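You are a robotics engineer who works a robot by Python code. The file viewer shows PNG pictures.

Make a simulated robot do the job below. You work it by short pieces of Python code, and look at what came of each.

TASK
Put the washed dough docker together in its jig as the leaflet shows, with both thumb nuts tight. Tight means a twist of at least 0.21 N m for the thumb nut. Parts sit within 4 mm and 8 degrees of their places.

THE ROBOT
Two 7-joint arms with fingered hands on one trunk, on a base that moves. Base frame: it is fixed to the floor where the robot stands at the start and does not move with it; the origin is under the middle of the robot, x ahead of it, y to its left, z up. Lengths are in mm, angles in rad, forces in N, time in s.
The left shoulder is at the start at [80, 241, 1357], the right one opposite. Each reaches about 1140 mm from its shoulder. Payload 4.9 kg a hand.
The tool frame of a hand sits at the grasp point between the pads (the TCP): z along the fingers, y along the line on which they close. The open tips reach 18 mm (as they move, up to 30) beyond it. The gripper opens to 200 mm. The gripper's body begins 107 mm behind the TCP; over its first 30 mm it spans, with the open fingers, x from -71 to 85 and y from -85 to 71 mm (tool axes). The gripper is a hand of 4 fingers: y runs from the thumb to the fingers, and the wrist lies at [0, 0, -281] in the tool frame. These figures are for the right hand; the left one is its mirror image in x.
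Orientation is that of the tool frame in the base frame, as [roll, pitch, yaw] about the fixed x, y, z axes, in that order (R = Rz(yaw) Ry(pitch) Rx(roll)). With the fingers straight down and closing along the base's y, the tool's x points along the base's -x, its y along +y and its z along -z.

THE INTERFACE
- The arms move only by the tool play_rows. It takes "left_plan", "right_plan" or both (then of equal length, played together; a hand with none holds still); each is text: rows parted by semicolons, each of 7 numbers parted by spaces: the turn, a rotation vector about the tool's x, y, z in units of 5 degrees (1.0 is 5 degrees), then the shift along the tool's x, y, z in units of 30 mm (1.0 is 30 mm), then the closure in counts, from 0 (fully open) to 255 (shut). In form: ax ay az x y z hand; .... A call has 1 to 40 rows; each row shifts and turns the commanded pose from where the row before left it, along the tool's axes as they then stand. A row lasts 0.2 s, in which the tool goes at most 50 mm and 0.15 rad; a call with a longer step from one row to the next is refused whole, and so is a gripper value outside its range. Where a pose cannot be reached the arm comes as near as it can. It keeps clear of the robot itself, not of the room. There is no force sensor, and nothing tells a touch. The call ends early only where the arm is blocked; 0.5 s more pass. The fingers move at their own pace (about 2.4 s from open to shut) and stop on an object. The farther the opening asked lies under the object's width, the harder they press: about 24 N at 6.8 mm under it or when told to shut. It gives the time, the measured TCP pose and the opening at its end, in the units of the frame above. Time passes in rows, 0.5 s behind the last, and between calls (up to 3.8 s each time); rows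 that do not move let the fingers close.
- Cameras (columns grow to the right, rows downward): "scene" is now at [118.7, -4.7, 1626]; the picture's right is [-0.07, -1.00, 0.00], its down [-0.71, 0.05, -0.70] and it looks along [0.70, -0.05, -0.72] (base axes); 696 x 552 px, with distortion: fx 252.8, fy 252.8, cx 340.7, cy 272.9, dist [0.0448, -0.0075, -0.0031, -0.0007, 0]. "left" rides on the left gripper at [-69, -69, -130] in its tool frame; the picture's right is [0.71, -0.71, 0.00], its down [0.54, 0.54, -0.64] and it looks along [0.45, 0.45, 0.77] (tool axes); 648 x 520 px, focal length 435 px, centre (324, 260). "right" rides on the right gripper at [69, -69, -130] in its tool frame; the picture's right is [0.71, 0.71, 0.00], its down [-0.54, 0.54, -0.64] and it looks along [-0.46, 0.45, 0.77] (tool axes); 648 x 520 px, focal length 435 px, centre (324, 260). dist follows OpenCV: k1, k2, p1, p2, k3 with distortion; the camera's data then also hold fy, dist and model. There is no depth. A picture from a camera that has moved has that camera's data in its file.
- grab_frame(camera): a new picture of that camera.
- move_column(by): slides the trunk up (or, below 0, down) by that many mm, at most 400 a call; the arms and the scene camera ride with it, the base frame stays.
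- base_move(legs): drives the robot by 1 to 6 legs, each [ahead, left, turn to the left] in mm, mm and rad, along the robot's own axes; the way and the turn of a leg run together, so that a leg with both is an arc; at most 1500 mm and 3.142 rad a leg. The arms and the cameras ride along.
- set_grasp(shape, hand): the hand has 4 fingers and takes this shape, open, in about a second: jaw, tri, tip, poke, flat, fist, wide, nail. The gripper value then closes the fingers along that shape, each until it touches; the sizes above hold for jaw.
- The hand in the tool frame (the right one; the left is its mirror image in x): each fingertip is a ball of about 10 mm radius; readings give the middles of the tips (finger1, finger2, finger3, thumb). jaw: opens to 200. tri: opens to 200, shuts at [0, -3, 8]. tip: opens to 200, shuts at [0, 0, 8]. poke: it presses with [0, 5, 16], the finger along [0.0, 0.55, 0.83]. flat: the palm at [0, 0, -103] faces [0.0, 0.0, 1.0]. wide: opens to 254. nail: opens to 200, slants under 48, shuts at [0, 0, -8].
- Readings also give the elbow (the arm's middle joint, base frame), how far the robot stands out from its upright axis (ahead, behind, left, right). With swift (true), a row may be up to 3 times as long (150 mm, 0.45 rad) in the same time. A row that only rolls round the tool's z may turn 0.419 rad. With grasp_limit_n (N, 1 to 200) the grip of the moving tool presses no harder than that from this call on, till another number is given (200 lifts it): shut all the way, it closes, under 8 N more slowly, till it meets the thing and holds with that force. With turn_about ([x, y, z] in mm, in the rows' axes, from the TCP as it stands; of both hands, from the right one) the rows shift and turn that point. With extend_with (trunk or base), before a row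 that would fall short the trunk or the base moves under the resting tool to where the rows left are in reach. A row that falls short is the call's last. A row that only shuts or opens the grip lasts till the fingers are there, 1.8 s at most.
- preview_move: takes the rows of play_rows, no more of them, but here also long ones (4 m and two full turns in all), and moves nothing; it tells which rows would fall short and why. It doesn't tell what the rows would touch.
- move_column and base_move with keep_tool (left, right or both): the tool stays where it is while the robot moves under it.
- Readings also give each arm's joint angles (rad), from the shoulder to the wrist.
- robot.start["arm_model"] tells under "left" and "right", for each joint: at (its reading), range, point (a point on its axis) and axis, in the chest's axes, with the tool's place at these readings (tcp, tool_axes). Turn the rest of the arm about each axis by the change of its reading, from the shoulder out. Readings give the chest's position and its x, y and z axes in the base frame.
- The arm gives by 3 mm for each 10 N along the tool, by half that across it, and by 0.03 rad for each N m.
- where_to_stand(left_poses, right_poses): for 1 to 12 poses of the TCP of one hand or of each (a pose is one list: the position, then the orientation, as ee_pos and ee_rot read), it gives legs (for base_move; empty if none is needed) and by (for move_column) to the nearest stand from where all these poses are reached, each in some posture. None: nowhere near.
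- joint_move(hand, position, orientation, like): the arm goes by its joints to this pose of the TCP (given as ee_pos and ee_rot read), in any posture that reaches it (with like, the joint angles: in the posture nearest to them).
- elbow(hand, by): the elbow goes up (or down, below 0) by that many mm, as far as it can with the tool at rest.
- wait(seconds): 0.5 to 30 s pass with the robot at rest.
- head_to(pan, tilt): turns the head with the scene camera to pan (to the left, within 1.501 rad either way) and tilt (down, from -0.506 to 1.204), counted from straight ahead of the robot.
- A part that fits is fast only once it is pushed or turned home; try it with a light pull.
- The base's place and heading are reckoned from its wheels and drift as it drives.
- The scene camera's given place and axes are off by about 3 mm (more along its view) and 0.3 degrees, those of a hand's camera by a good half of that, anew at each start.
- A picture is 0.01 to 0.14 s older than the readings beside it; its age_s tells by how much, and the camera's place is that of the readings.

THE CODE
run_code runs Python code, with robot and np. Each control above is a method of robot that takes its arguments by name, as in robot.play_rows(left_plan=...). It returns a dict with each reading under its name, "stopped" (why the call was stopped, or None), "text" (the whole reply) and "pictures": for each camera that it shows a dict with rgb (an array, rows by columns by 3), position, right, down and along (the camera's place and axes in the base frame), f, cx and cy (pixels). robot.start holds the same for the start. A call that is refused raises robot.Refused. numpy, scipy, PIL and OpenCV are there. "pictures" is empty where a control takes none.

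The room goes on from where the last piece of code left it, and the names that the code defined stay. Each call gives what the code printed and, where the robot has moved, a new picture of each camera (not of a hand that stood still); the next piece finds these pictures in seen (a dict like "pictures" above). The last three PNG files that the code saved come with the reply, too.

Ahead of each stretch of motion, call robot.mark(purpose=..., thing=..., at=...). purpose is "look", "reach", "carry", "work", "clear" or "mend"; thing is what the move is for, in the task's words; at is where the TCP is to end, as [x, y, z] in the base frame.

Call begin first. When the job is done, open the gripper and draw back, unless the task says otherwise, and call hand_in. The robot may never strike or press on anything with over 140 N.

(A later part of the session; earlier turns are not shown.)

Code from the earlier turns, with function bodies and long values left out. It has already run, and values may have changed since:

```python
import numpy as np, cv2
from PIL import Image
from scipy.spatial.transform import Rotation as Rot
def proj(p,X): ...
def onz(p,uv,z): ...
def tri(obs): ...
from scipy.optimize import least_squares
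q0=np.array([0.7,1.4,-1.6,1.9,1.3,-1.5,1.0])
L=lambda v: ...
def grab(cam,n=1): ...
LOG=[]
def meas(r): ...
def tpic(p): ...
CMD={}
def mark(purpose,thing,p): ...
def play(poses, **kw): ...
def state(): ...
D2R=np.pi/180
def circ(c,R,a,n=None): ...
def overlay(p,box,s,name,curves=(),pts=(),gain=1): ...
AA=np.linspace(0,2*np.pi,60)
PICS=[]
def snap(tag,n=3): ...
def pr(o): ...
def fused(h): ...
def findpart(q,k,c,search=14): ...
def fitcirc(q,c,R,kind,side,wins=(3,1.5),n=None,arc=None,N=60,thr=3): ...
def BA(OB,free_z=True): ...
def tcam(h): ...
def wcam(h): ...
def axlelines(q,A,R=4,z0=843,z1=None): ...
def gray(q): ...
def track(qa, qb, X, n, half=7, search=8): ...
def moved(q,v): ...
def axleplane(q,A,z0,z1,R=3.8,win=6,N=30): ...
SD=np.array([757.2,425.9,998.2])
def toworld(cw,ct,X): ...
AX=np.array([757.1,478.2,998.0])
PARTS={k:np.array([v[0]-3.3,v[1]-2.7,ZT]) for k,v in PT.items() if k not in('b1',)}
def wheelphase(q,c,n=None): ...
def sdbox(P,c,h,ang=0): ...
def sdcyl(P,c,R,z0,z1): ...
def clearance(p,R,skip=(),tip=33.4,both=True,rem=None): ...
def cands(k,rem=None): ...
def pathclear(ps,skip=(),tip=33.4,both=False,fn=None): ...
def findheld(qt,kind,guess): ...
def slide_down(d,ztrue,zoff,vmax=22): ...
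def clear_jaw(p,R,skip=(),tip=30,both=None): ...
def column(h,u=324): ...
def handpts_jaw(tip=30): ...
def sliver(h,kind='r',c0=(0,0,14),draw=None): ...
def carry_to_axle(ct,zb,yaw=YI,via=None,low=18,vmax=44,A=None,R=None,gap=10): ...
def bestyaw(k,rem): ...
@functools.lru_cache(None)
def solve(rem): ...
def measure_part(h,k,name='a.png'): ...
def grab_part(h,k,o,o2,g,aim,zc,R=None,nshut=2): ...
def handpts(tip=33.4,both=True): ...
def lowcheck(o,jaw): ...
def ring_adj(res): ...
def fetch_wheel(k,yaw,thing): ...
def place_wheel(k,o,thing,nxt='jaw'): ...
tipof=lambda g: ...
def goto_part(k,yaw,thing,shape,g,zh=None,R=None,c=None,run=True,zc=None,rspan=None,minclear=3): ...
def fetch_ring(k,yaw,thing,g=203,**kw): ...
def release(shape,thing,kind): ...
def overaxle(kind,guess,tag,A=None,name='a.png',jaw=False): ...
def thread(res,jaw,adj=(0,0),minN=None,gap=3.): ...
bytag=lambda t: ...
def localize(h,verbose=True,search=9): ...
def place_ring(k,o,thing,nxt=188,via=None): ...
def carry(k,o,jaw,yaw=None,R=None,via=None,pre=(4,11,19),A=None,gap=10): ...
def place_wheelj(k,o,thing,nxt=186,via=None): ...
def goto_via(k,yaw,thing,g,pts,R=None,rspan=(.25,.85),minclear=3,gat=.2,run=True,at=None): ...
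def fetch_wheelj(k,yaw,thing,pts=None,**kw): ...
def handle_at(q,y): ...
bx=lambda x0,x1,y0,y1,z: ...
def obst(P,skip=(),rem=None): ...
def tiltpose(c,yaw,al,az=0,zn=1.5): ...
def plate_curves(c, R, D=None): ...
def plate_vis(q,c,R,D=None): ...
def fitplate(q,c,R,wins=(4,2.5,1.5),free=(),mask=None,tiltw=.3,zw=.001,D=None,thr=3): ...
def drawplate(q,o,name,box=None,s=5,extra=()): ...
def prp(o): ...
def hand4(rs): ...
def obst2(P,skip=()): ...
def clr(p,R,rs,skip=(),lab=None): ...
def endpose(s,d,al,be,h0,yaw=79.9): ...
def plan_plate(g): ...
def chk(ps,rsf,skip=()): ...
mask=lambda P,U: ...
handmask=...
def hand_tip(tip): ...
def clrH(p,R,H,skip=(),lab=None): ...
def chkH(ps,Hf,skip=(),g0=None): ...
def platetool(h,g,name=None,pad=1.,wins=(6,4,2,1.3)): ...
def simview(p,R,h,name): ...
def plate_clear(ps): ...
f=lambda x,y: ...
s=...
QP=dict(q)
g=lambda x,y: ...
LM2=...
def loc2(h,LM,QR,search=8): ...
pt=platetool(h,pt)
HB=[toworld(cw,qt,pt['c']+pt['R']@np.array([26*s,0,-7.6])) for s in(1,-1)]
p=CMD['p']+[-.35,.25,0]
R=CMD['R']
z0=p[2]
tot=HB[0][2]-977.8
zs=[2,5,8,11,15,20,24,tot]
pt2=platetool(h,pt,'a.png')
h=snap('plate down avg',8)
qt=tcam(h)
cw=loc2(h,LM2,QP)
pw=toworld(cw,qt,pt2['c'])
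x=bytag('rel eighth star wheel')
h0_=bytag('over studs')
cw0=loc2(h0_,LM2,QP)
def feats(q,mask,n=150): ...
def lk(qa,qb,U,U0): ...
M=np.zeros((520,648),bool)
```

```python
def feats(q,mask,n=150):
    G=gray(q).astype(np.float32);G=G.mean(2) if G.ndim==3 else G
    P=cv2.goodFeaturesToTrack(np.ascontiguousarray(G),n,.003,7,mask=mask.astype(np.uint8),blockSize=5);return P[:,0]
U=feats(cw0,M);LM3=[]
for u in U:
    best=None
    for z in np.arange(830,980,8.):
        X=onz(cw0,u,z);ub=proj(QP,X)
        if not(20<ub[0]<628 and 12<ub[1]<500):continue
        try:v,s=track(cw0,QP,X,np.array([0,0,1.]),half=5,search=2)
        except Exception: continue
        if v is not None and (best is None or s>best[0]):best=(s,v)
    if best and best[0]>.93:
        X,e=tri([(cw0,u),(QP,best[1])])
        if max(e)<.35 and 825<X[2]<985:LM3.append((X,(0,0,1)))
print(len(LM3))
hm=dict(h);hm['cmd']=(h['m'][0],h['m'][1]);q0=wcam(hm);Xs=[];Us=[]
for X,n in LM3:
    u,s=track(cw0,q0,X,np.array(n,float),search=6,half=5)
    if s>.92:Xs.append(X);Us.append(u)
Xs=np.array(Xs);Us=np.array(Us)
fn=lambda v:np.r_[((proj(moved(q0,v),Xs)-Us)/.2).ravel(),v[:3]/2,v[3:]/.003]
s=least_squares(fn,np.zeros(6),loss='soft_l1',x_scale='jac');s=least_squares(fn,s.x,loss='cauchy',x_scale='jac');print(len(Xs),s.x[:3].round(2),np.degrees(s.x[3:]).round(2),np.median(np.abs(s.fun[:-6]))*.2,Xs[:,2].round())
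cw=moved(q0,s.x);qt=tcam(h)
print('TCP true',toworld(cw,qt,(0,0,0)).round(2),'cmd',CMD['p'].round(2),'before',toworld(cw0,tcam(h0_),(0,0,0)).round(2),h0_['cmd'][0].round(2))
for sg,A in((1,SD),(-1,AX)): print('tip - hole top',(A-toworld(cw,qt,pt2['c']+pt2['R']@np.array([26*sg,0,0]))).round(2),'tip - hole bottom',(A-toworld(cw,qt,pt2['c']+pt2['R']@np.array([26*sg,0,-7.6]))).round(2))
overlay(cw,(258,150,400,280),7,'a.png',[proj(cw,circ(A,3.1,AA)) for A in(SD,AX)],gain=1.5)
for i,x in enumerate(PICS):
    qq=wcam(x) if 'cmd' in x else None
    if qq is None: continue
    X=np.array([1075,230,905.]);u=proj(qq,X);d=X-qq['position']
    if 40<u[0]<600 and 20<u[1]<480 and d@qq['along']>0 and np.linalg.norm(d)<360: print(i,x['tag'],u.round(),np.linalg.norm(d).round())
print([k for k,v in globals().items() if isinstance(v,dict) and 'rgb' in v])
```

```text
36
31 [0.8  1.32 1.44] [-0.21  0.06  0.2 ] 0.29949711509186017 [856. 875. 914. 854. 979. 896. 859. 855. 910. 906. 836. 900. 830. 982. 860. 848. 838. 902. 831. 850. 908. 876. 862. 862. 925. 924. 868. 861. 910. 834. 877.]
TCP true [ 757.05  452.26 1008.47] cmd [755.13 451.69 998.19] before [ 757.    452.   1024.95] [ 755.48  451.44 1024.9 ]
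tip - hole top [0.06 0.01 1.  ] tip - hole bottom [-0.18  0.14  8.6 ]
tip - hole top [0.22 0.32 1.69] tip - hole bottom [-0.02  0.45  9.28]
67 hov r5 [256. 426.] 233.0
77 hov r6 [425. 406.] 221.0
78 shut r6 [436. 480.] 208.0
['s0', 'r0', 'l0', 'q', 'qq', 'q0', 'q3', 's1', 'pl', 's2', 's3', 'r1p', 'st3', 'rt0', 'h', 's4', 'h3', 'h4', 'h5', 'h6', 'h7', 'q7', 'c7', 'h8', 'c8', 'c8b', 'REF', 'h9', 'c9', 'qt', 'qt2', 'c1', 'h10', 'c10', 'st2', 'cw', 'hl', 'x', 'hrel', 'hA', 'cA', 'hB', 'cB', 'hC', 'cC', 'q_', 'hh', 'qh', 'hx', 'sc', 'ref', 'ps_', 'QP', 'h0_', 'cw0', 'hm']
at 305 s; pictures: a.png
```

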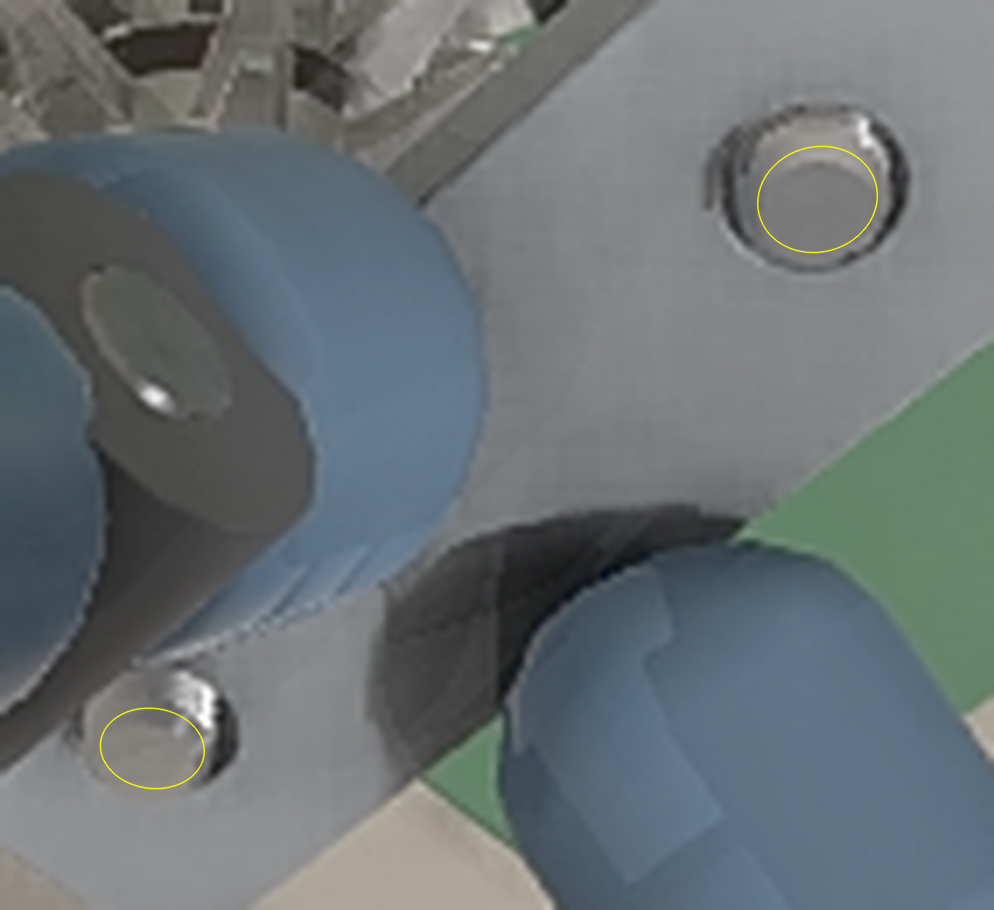

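```python
x=bytag('lift plate');overlay(x,(230,30,460,200),4.5,'a.png',gain=2)
for n in ['h3','h4','h5','h6','h7','r1p','q3','r0','l0','rt0','st3','st2','s3','s4']:
    v=globals()[n];print(n,v['rgb'].shape,np.round(v['position']),np.round(v['along'],2))
import os;print(os.listdir('.'))
ims=[Image.fromarray(globals()[n]['rgb']).resize((486,390)) for n in ['h3','h4','h5','r1p','q3','r0']]
W=Image.new('RGB',(1458,780))
for i,im in enumerate(ims):W.paste(im,((i%3)*486,(i//3)*390))
W.save('b.png')
```

```text
h3 (520, 648, 3) [539. 191. 996.] [ 0.64  0.   -0.76]
h4 (520, 648, 3) [541. 190. 965.] [ 0.64  0.   -0.77]
h5 (520, 648, 3) [541. 190. 964.] [ 0.65 -0.   -0.76]
h6 (520, 648, 3) [542. 191. 995.] [ 0.64  0.   -0.76]
h7 (520, 648, 3) [ 654.  416. 1169.] [ 0.64 -0.1  -0.77]
r1p (520, 648, 3) [ 613.   43. 1059.] [ 0.58 -0.27 -0.77]
q3 (520, 648, 3) [539. 191. 997.] [ 0.64  0.   -0.77]
r0 (520, 648, 3) [ 270. -577. 1297.] [ 0.45  0.45 -0.77]
l0 (520, 648, 3) [ 807.  185. 1268.] [-0.46  0.45 -0.76]
rt0 (520, 648, 3) [ 485. -413. 1297.] [ 0.22  0.6  -0.77]
st3 (552, 696, 3) [ 316.  243. 1625.] [ 0.62  0.33 -0.72]
st2 (552, 696, 3) [ 111.   46. 1628.] [ 0.65  0.25 -0.72]
s3 (552, 696, 3) [ 388.   90. 1625.] [ 0.7   0.04 -0.72]
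s4 (552, 696, 3) [ 315.  244. 1625.] [ 0.62  0.33 -0.72]
['now.json', '.link', '.new', 'a.png', '.mark', 'c.png', '.shown', 'd.png', 'printed.txt', 'pics', 'b.png']
at 305 s; pictures: a.png, b.png
```

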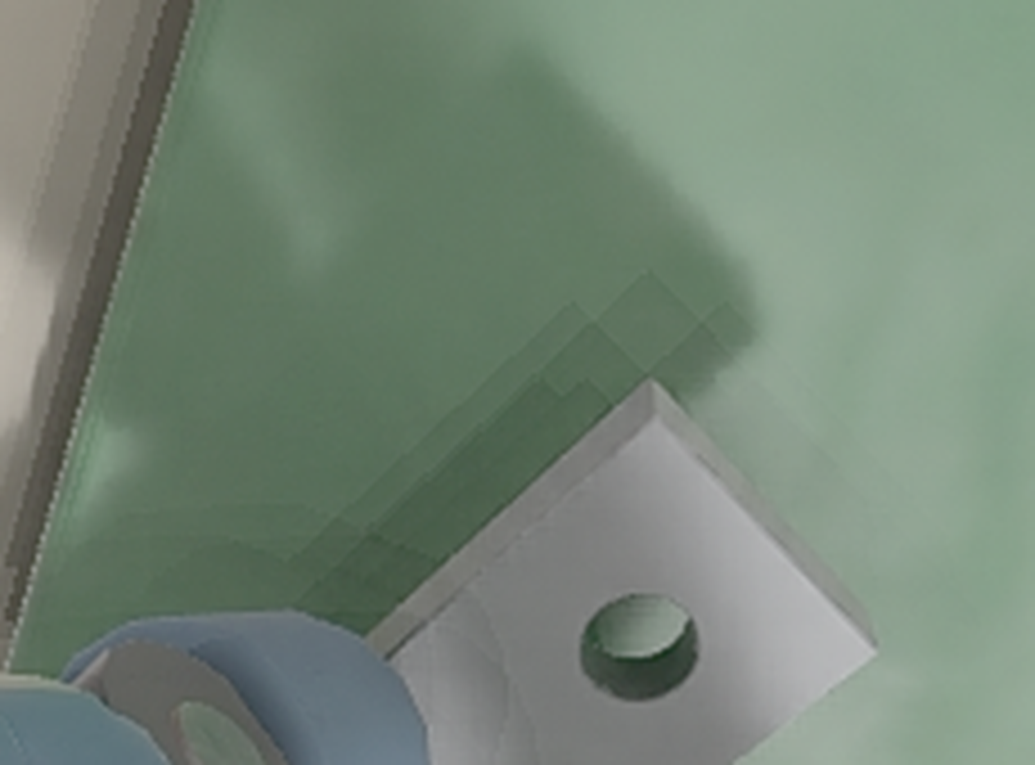

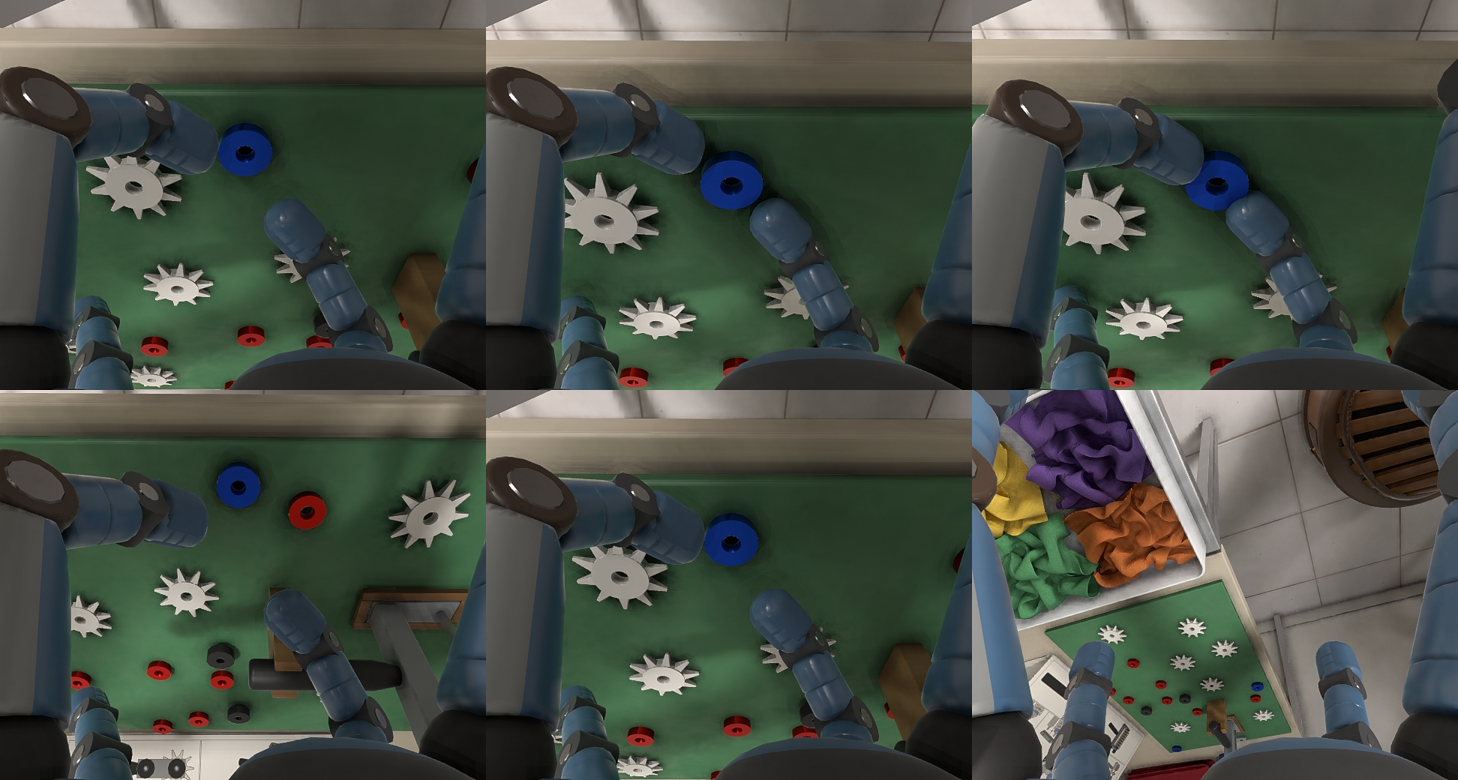

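```python
def rect(q,y0=445,y1=15,s0=0,s1=300,k=2.4):
    ys=np.linspace(y0,y1,int(abs(y1-y0)*k));ss=np.linspace(s1,s0,int((s1-s0)*k))
    Y,S=np.meshgrid(ys,ss);X=np.stack([1037.3+S*.497,Y,835+S*.868],-1).reshape(-1,3)
    U=proj(q,X).reshape(*Y.shape,2).astype(np.float32);return cv2.remap(q['rgb'],U[...,0],U[...,1],cv2.INTER_CUBIC)
cand=[]
for i,x in enumerate(PICS):
    qq=wcam(x) if 'cmd' in x else x
    for y in(370,290,210):
        X=np.array([1037.3+60*.497,y,835+60*.868]);u=proj(qq,X);d=X-qq['position']
        if 20<u[0]<628 and 20<u[1]<450 and d@qq['along']>0 and np.linalg.norm(d)<330:cand.append((i,y,u.round(),round(np.linalg.norm(d))))
print(cand)
sc=tpic(grab('scene',10))
Image.fromarray(np.clip(rect(sc)*1.4,0,255).astype(np.uint8)).save('a.png')
ims=[np.clip(rect(wcam(PICS[i]),s1=150,k=2.6)*1.4,0,255).astype(np.uint8) for i in (67,77,87)]
Image.fromarray(np.concatenate(ims,0)).save('b.png')
```

```text
[(67, 370, array([507., 423.]), 283), (67, 290, array([374., 402.]), 247), (67, 210, array([224., 379.]), 234), (68, 210, array([214., 441.]), 221), (72, 370, array([223., 444.]), 296), (72, 290, array([ 89., 437.]), 316), (77, 290, array([544., 365.]), 244), (77, 210, array([380., 364.]), 221), (78, 290, array([569., 430.]), 230), (78, 210, array([385., 429.]), 205)]
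at 305 s; pictures: a.png, b.png
```

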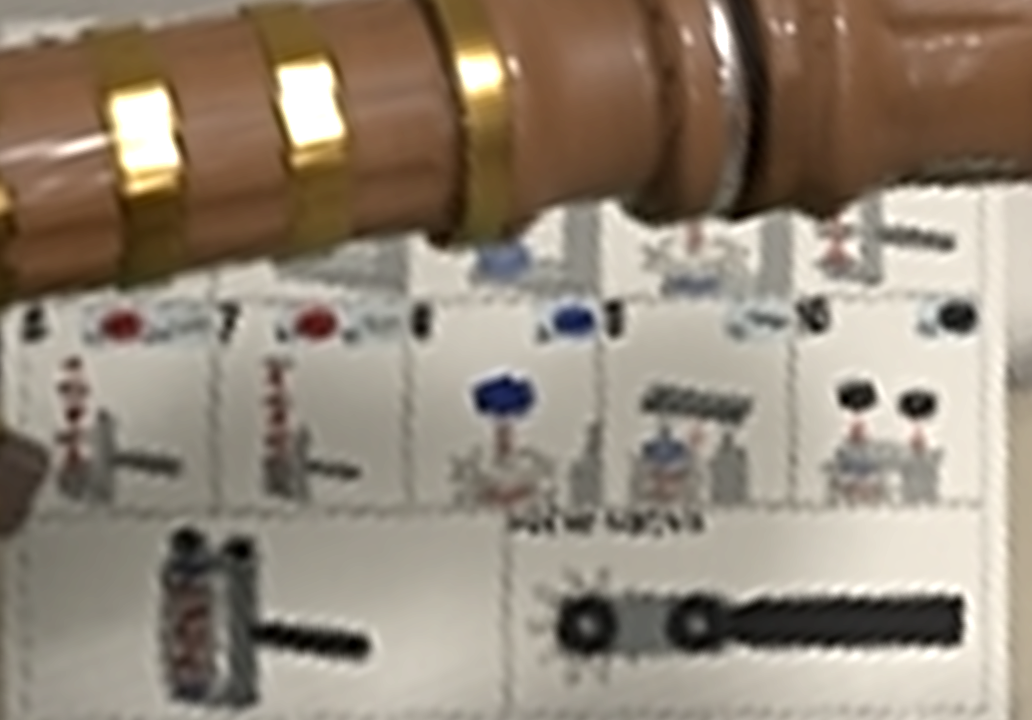

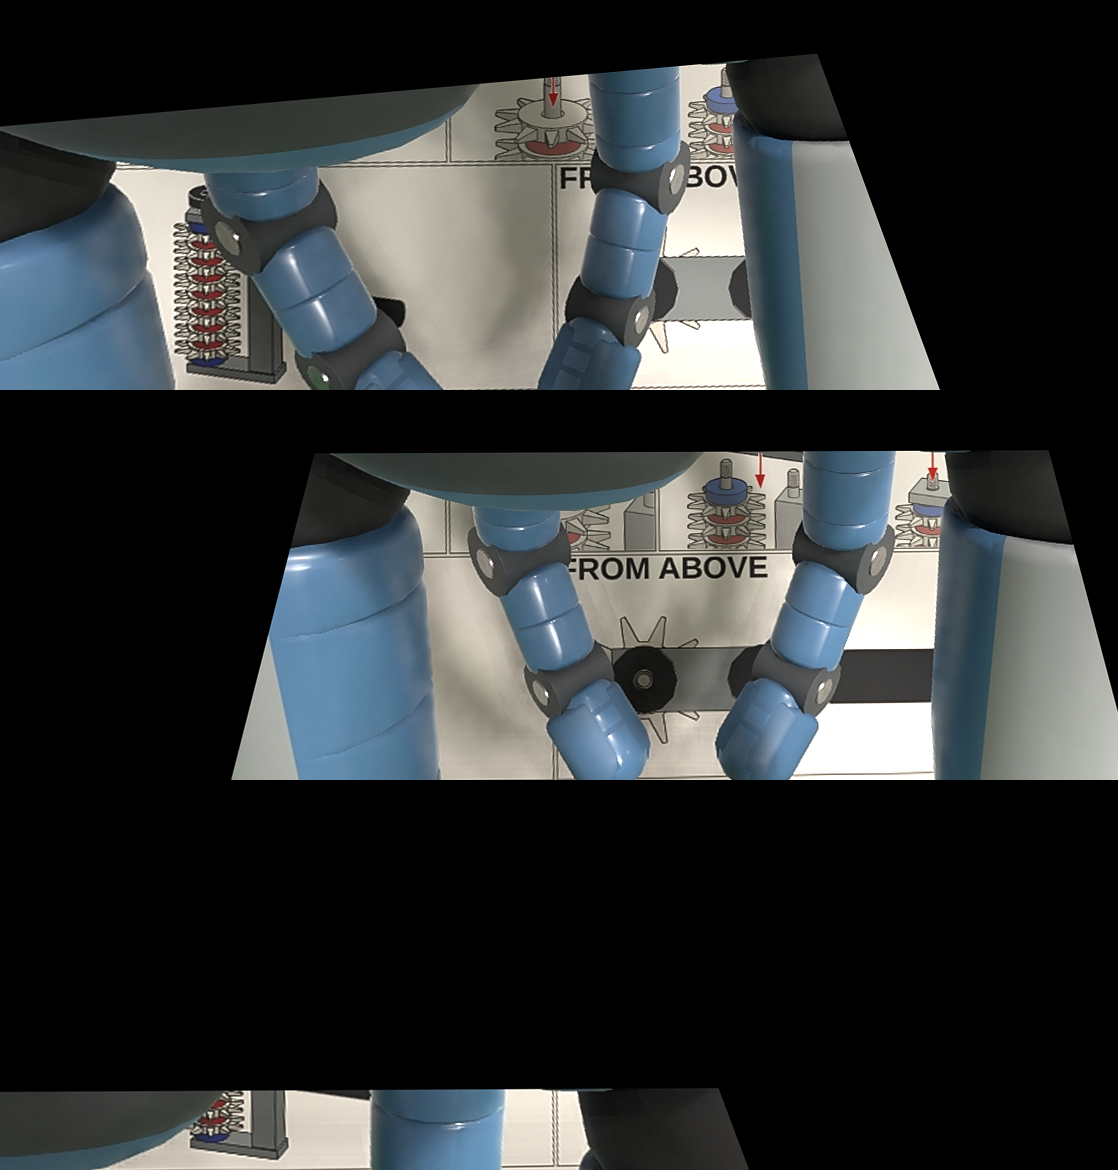

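```python
p=CMD['p'].copy();R=CMD['R'];z1=p[2]+7.5
mark('work','end plate',p)
ps=[(np.r_[p[:2],p[2]+5],R,255),(np.r_[p[:2],z1],R,255)]
for a in np.radians(135+45*np.arange(8)): ps.append((np.r_[p[:2]+2*np.array([np.cos(a),np.sin(a)]),z1],R,255))
ps.append((np.r_[p[:2],z1],R,255))
r=play(ps);state();h=snap('wiggled',6);pt3=platetool(h,pt2)
overlay(h,(258,150,400,280),7,'a.png',gain=1.5)
```

```text
t 307.9 stop None pos [ 755.6  451.3 1003.8] err [ 0.4 -0.4 -1.9] yaw 89.9 roterr [-0.34  0.03 -0.19] gap 17.1
tips [[118.2, 0.7, 5.7], [0.0, 16.9, 6.0], [-127.6, -0.5, 0.7], [0.4, -14.7, 6.7]] q [0.595, 1.405, -1.599, 1.951, 1.403, -1.609, -1.23] chest [277.1, 82.1, 1354.8]
tool c [-1.82  2.92 19.4 ] dir 3.7 n [5.8 2.6] N 80/137 sd 0.24
at 308 s; pictures: scene, right, a.png
```

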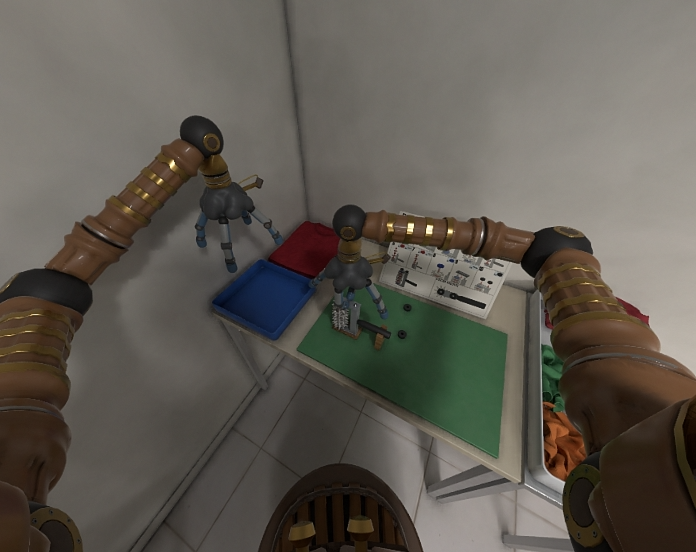

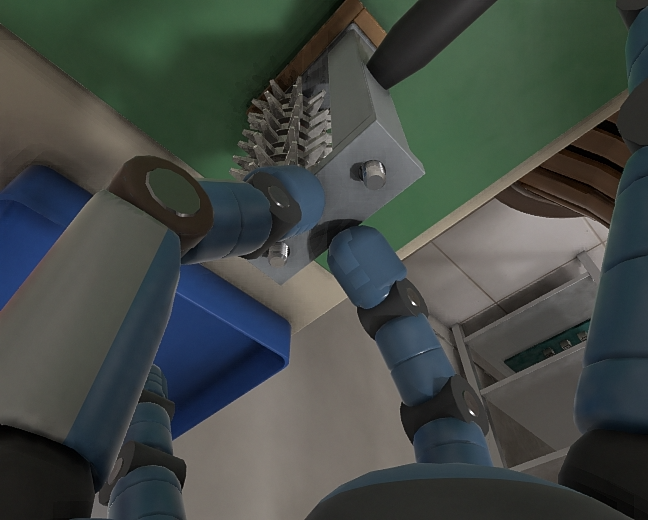

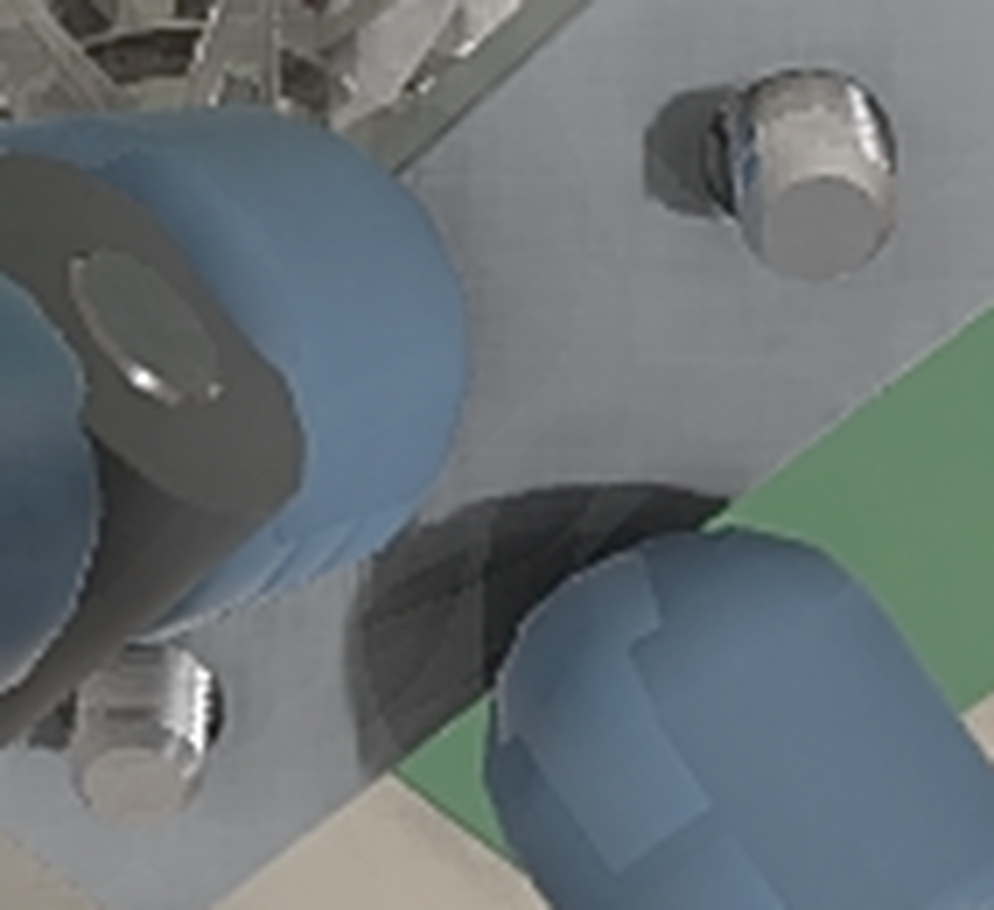

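```python
def platetool2(h,g,name=None):
    qt=tcam(h);hm_=handmask(h)
    def mk(P,U):
        Q=(P-g['c'])@g['R'];return hm_(P,U)&(np.hypot(np.abs(Q[:,0])-26,Q[:,1])>8)&(Q[:,2]>-3)|hm_(P,U)&(Q[:,1]*np.sign(((qt['position']-g['c'])@g['R'])[1])>12)
    o=fitplate(qt,g['c'],g['R'],tiltw=.5,mask=mk,wins=(2.5,2,1.3));print('tool',prp(o))
    if name:drawplate(qt,o,name,s=4)
    return o
pt3=platetool2(h,pt,'b.png')
p=CMD['p'].copy();R=CMD['R'];need=(LOG[-1]['m'][2]+1.)-(pt3['c'][2]+7.6)-978;print('to go',need)
d=float(np.clip(need,2,7))+.8
r=play([(p-[0,0,d*t],R,255) for t in(.3,.6,.85,1)]);state();h=snap('plate seated',6);pt4=platetool2(h,pt3,'a.png')
```

```text
tool c [-0.16 -1.15 13.4 ] dir 0.1 n [-0.  -2.3] N 79/86 sd 0.16
to go 5.799487909001527
t 308.9 stop None pos [755.2 450.4 998.8] err [ 0.1 -1.3 -0.3] yaw 89.9 roterr [-0.34 -0.03 -0.19] gap 17.2
tips [[118.2, 0.7, 5.7], [0.0, 16.9, 6.0], [-127.6, -0.5, 0.7], [0.4, -14.7, 6.7]] q [0.597, 1.4, -1.606, 1.95, 1.393, -1.604, -1.234] chest [275.1, 82.7, 1353.6]
tool c [ 0.58 -1.15 12.48] dir 0.2 n [-1.7 -0.1] N 79/85 sd 0.16
at 309 s; pictures: scene, right, b.png, a.png
```

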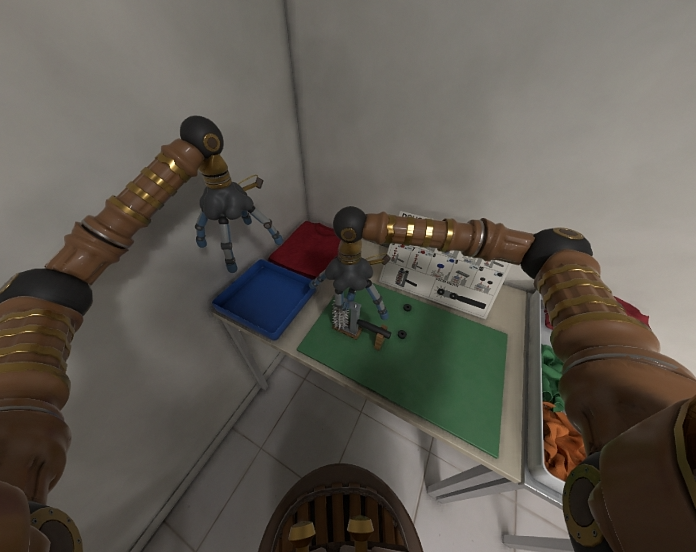

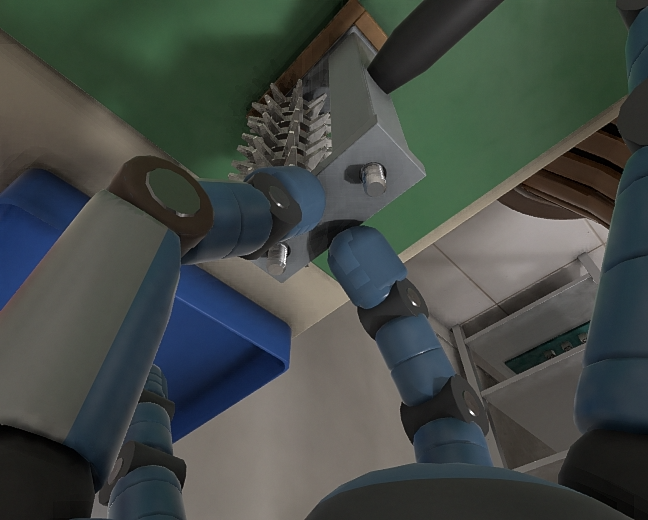

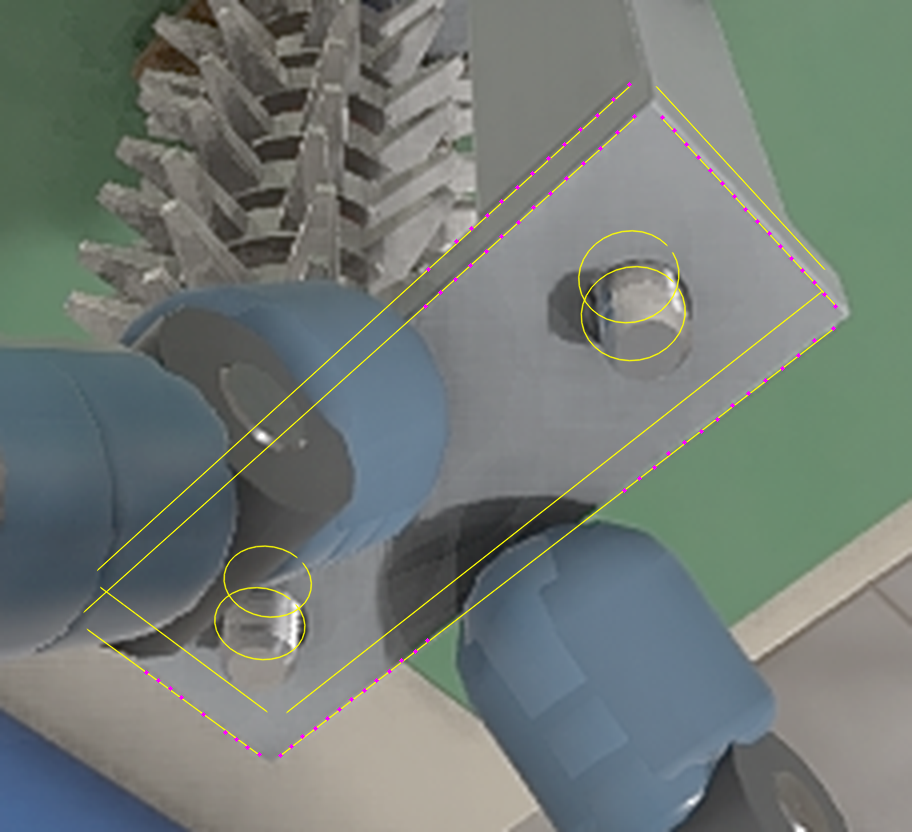

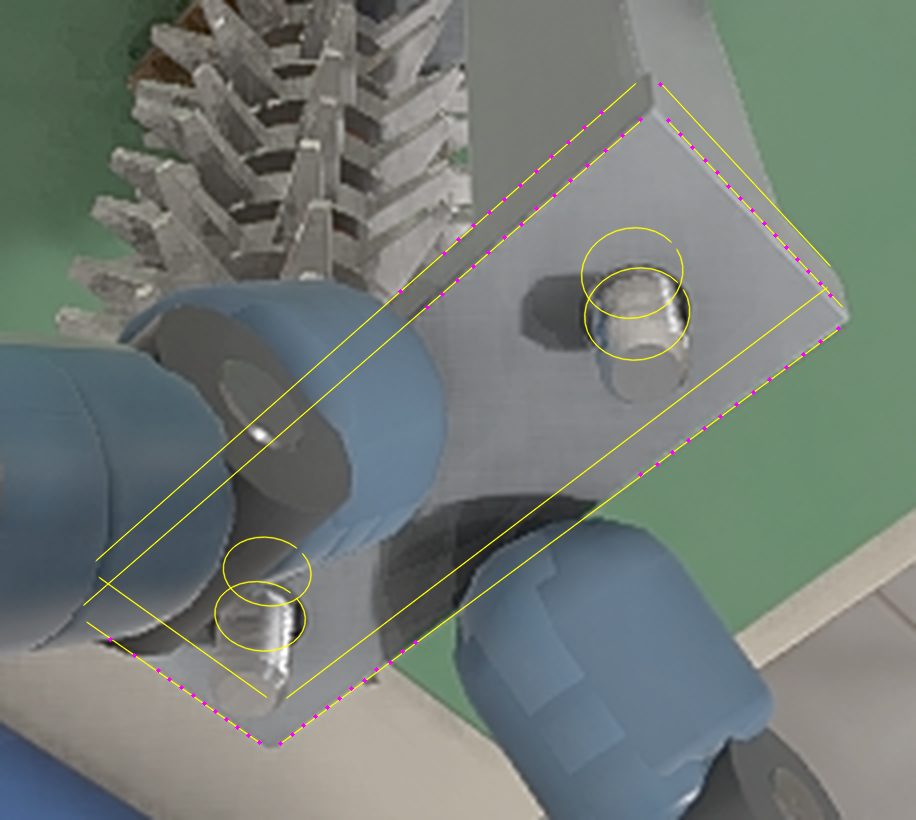

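```python
p=CMD['p'];mark('clear','end plate',(p[0],p[1],1035))
r=robot.set_grasp(shape='jaw',hand='right');CMD['r']=r;CMD['g']=0;state();print(meas(r)[0]-p)
h=snap('plate rel',8);q=wcam(h)
overlay(q,(230,90,450,300),5,'a.png',gain=1.6)
```

```text
tips [[109.9, -0.2, 7.5], [0.3, 106.4, 9.7], [-108.6, -0.1, 8.1], [0.0, -105.6, 10.2]] q [0.597, 1.396, -1.607, 1.948, 1.393, -1.604, -1.234] chest [276.2, 82.3, 1354.8]
[ 1.48  0.01 -2.19]
at 310 s; pictures: scene, right, a.png
```

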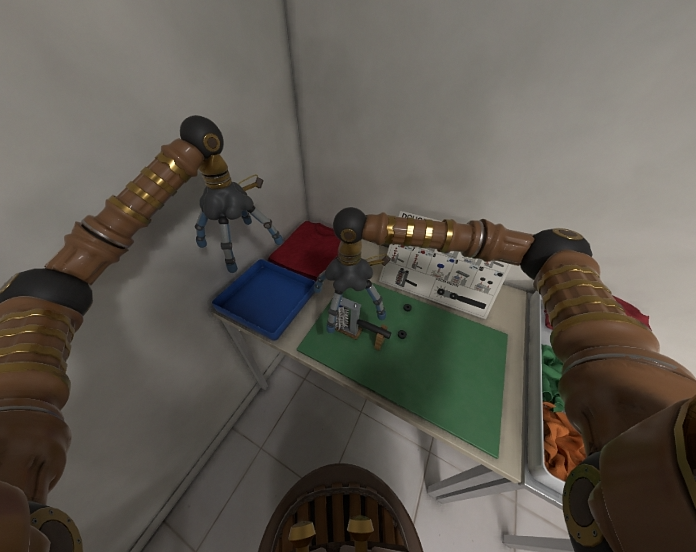

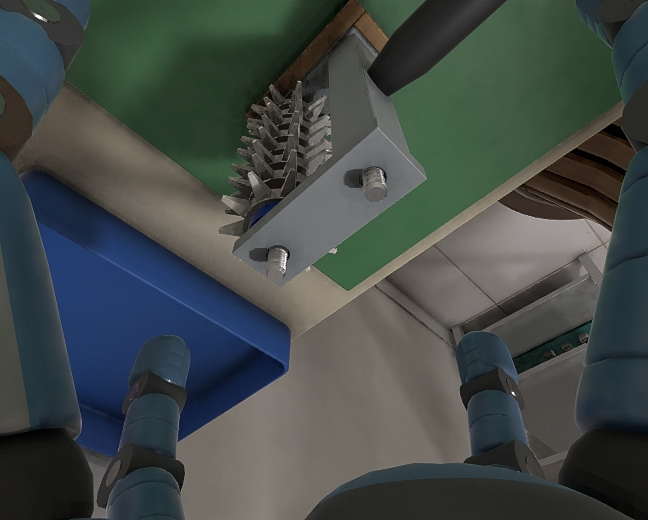

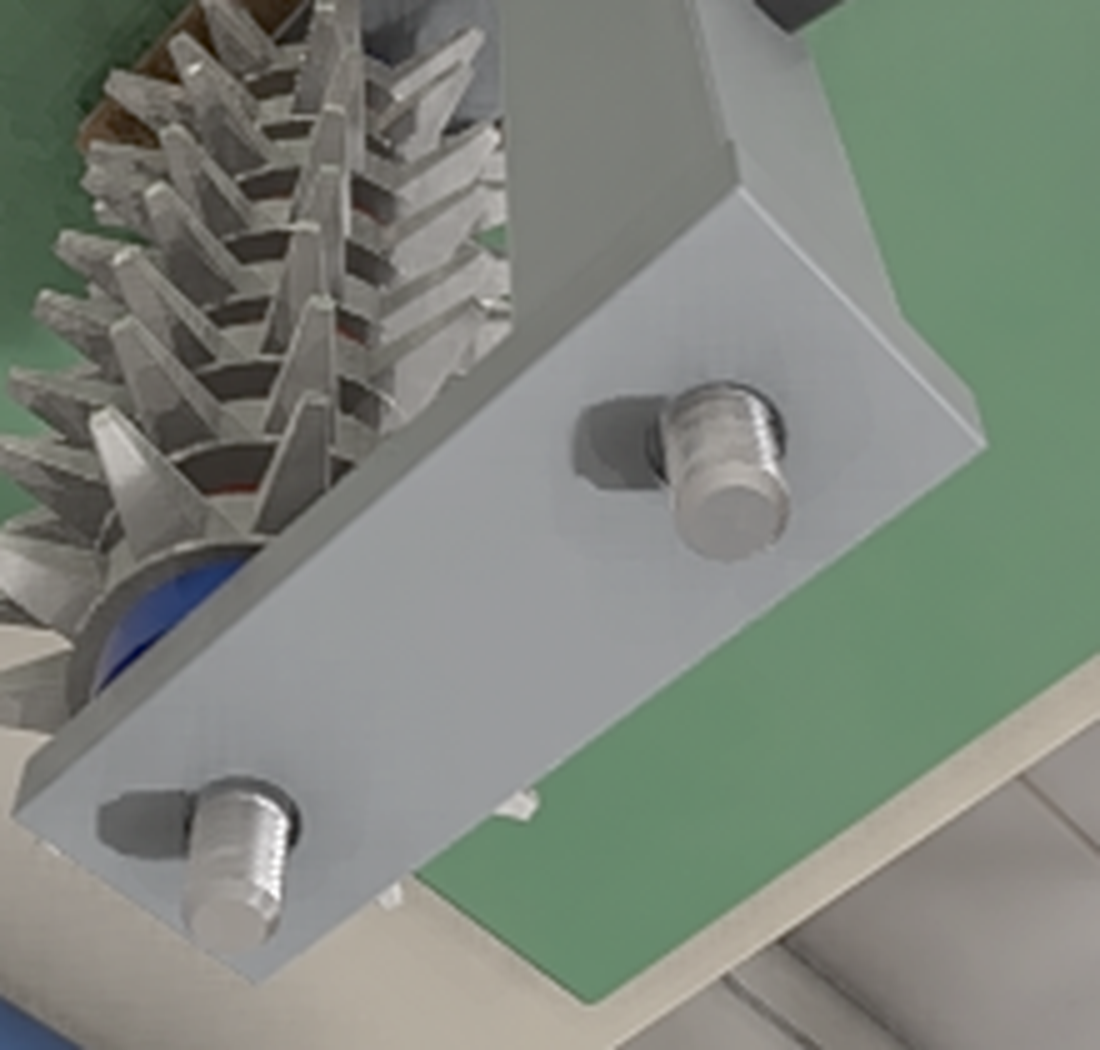

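```python
q=wcam(h);f5=lambda x,y:np.array([230+x/5-.5,90+y/5-.5])
tips=[]
for u,A in((f5(730,519),SD),(f5(232,921),AX)):
    c0=onz(q,u,A[2]);cs,Rs,sd,N,E=fitcirc(q,c0,3.15,None,-1,wins=(1.1,.9),N=48,thr=1.2);print((c0-A).round(2),(cs-A).round(2),round(Rs,2),N);tips.append(proj(q,cs))
Xs=[SD,AX];Us=list(tips);Wt=[.12,.15]
for X,n in LM3:
    u,s=track(cw0,q,X,np.array(n,float),search=7,half=5)
    if s>.92:Xs.append(X);Us.append(u);Wt.append(.8)
Xs=np.array(Xs);Us=np.array(Us);Wt=np.array(Wt)[:,None]
fn=lambda v:np.r_[((proj(moved(q,v),Xs)-Us)/Wt).ravel(),v[:3]/1.5,v[3:]/.002]
s=least_squares(fn,np.zeros(6),loss='soft_l1',x_scale='jac');print(len(Xs),s.x[:3].round(2),np.degrees(s.x[3:]).round(2),(s.fun[:4]*.13).round(2))
QR=moved(q,s.x)
g0=dict(c=np.array([757.1,452,986.5]),R=Rot.from_euler('z',-90*D2R).as_matrix())
def mk(P,U):
    Q=(P-g0['c'])@g0['R'];hole=np.hypot(np.abs(Q[:,0])-26,Q[:,1])<8
    return (~hole)|((Q[:,2]>-3)&(((Q[:,0]-26*np.sign(Q[:,0]))*.5+Q[:,1]*.85)>0))
pw=fitplate(QR,g0['c'],g0['R'],tiltw=.3,mask=mk,wins=(4,2,1.3));print(prp(pw));drawplate(QR,pw,'a.png',s=5,extra=axlelines(QR,AX,z0=986)+axlelines(QR,SD,z0=986))
print([ (pw['c']+26*sg*pw['R'][:,0]).round(2) for sg in(1,-1)])
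for t in('hov r7','hov r5','hov r1','hov r4','hov w6'):
    x=bytag(t);qq=wcam(x);print(t,[(proj(qq,PARTS[k]).round(),np.linalg.norm(PARTS[k]-qq['position']).round()) for k in('k1','k2')])
```

```text
[-1.43 -0.56  0.  ] [-1.94 -0.47  0.  ] 3.0 43
[-1.51 -0.28  0.  ] [-1.8  -0.28  0.  ] 3.32 40
31 [ 1.78  0.69 -0.62] [0.03 0.03 0.09] [-0.01 -0.02  0.03  0.05]
c [757.89 451.49 987.31] dir -90.1 n [-0.8  1.9] N 161/186 sd 0.20
[array([757.82, 425.51, 988.18]), array([757.95, 477.48, 986.44])]
hov r7 [(array([142., 170.]), np.float64(203.0)), (array([197., 382.]), np.float64(261.0))]
hov r5 [(array([ 610., -262.]), np.float64(184.0)), (array([460., 171.]), np.float64(199.0))]
hov r1 [(array([223., 401.]), np.float64(324.0)), (array([265., 477.]), np.float64(425.0))]
hov r4 [(array([326.,  69.]), np.float64(174.0)), (array([360., 300.]), np.float64(238.0))]
hov w6 [(array([-120.,  -76.]), np.float64(216.0)), (array([ 58., 238.]), np.float64(248.0))]
at 310 s; pictures: a.png
```

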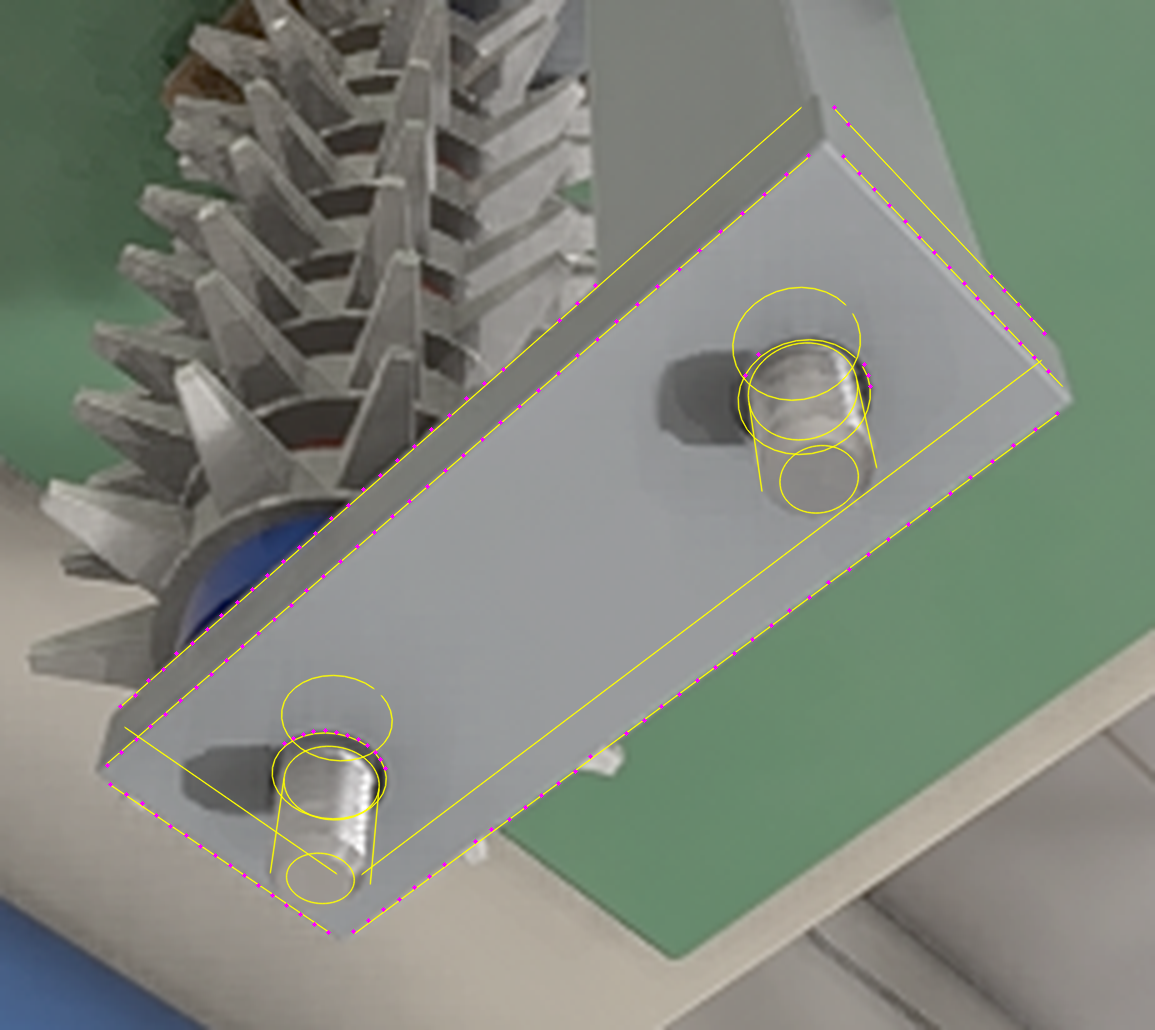

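```python
tiles=[]
for t,k in(('hov r7','k1'),('hov r5','k2'),('hov r4','k1'),('hov r4','k2'),('hov w6','k2'),('hov r1','k1'),('hov r7','k2'),('hov r1','k2')):
    x=bytag(t);qq=wcam(x);u=proj(qq,PARTS[k]-[0,0,6]);d=np.linalg.norm(PARTS[k]-qq['position']);w=int(26*435/d)
    a=np.clip(255*(qq['rgb']/255.)**(1/2.3),0,255).astype(np.uint8)
    tiles.append(Image.fromarray(a).crop((int(u[0])-w,int(u[1])-w,int(u[0])+w,int(u[1])+w)).resize((380,380),Image.LANCZOS))
W=Image.new('RGB',(1520,760))
for i,im in enumerate(tiles):W.paste(im,((i%4)*380,(i//4)*380))
W.save('a.png')
print([ (i,x['tag']) for i,x in enumerate(PICS) if 'cmd' in x and (lambda qq:(30<proj(qq,PARTS['k2'])[0]<620 and 30<proj(qq,PARTS['k2'])[1]<450 and (PARTS['k2']-qq['position'])@qq['along']>0 and np.linalg.norm(PARTS['k2']-qq['position'])<260))(wcam(x))])
```

```text
[(33, 'shut r3'), (46, 'hov r4'), (47, 'shut r4'), (67, 'hov r5'), (68, 'shut r5'), (72, 'hov w6'), (77, 'hov r6'), (88, 'shut r7'), (89, 'lift r7'), (90, 'lift r7 avg')]
at 310 s; pictures: a.png
```

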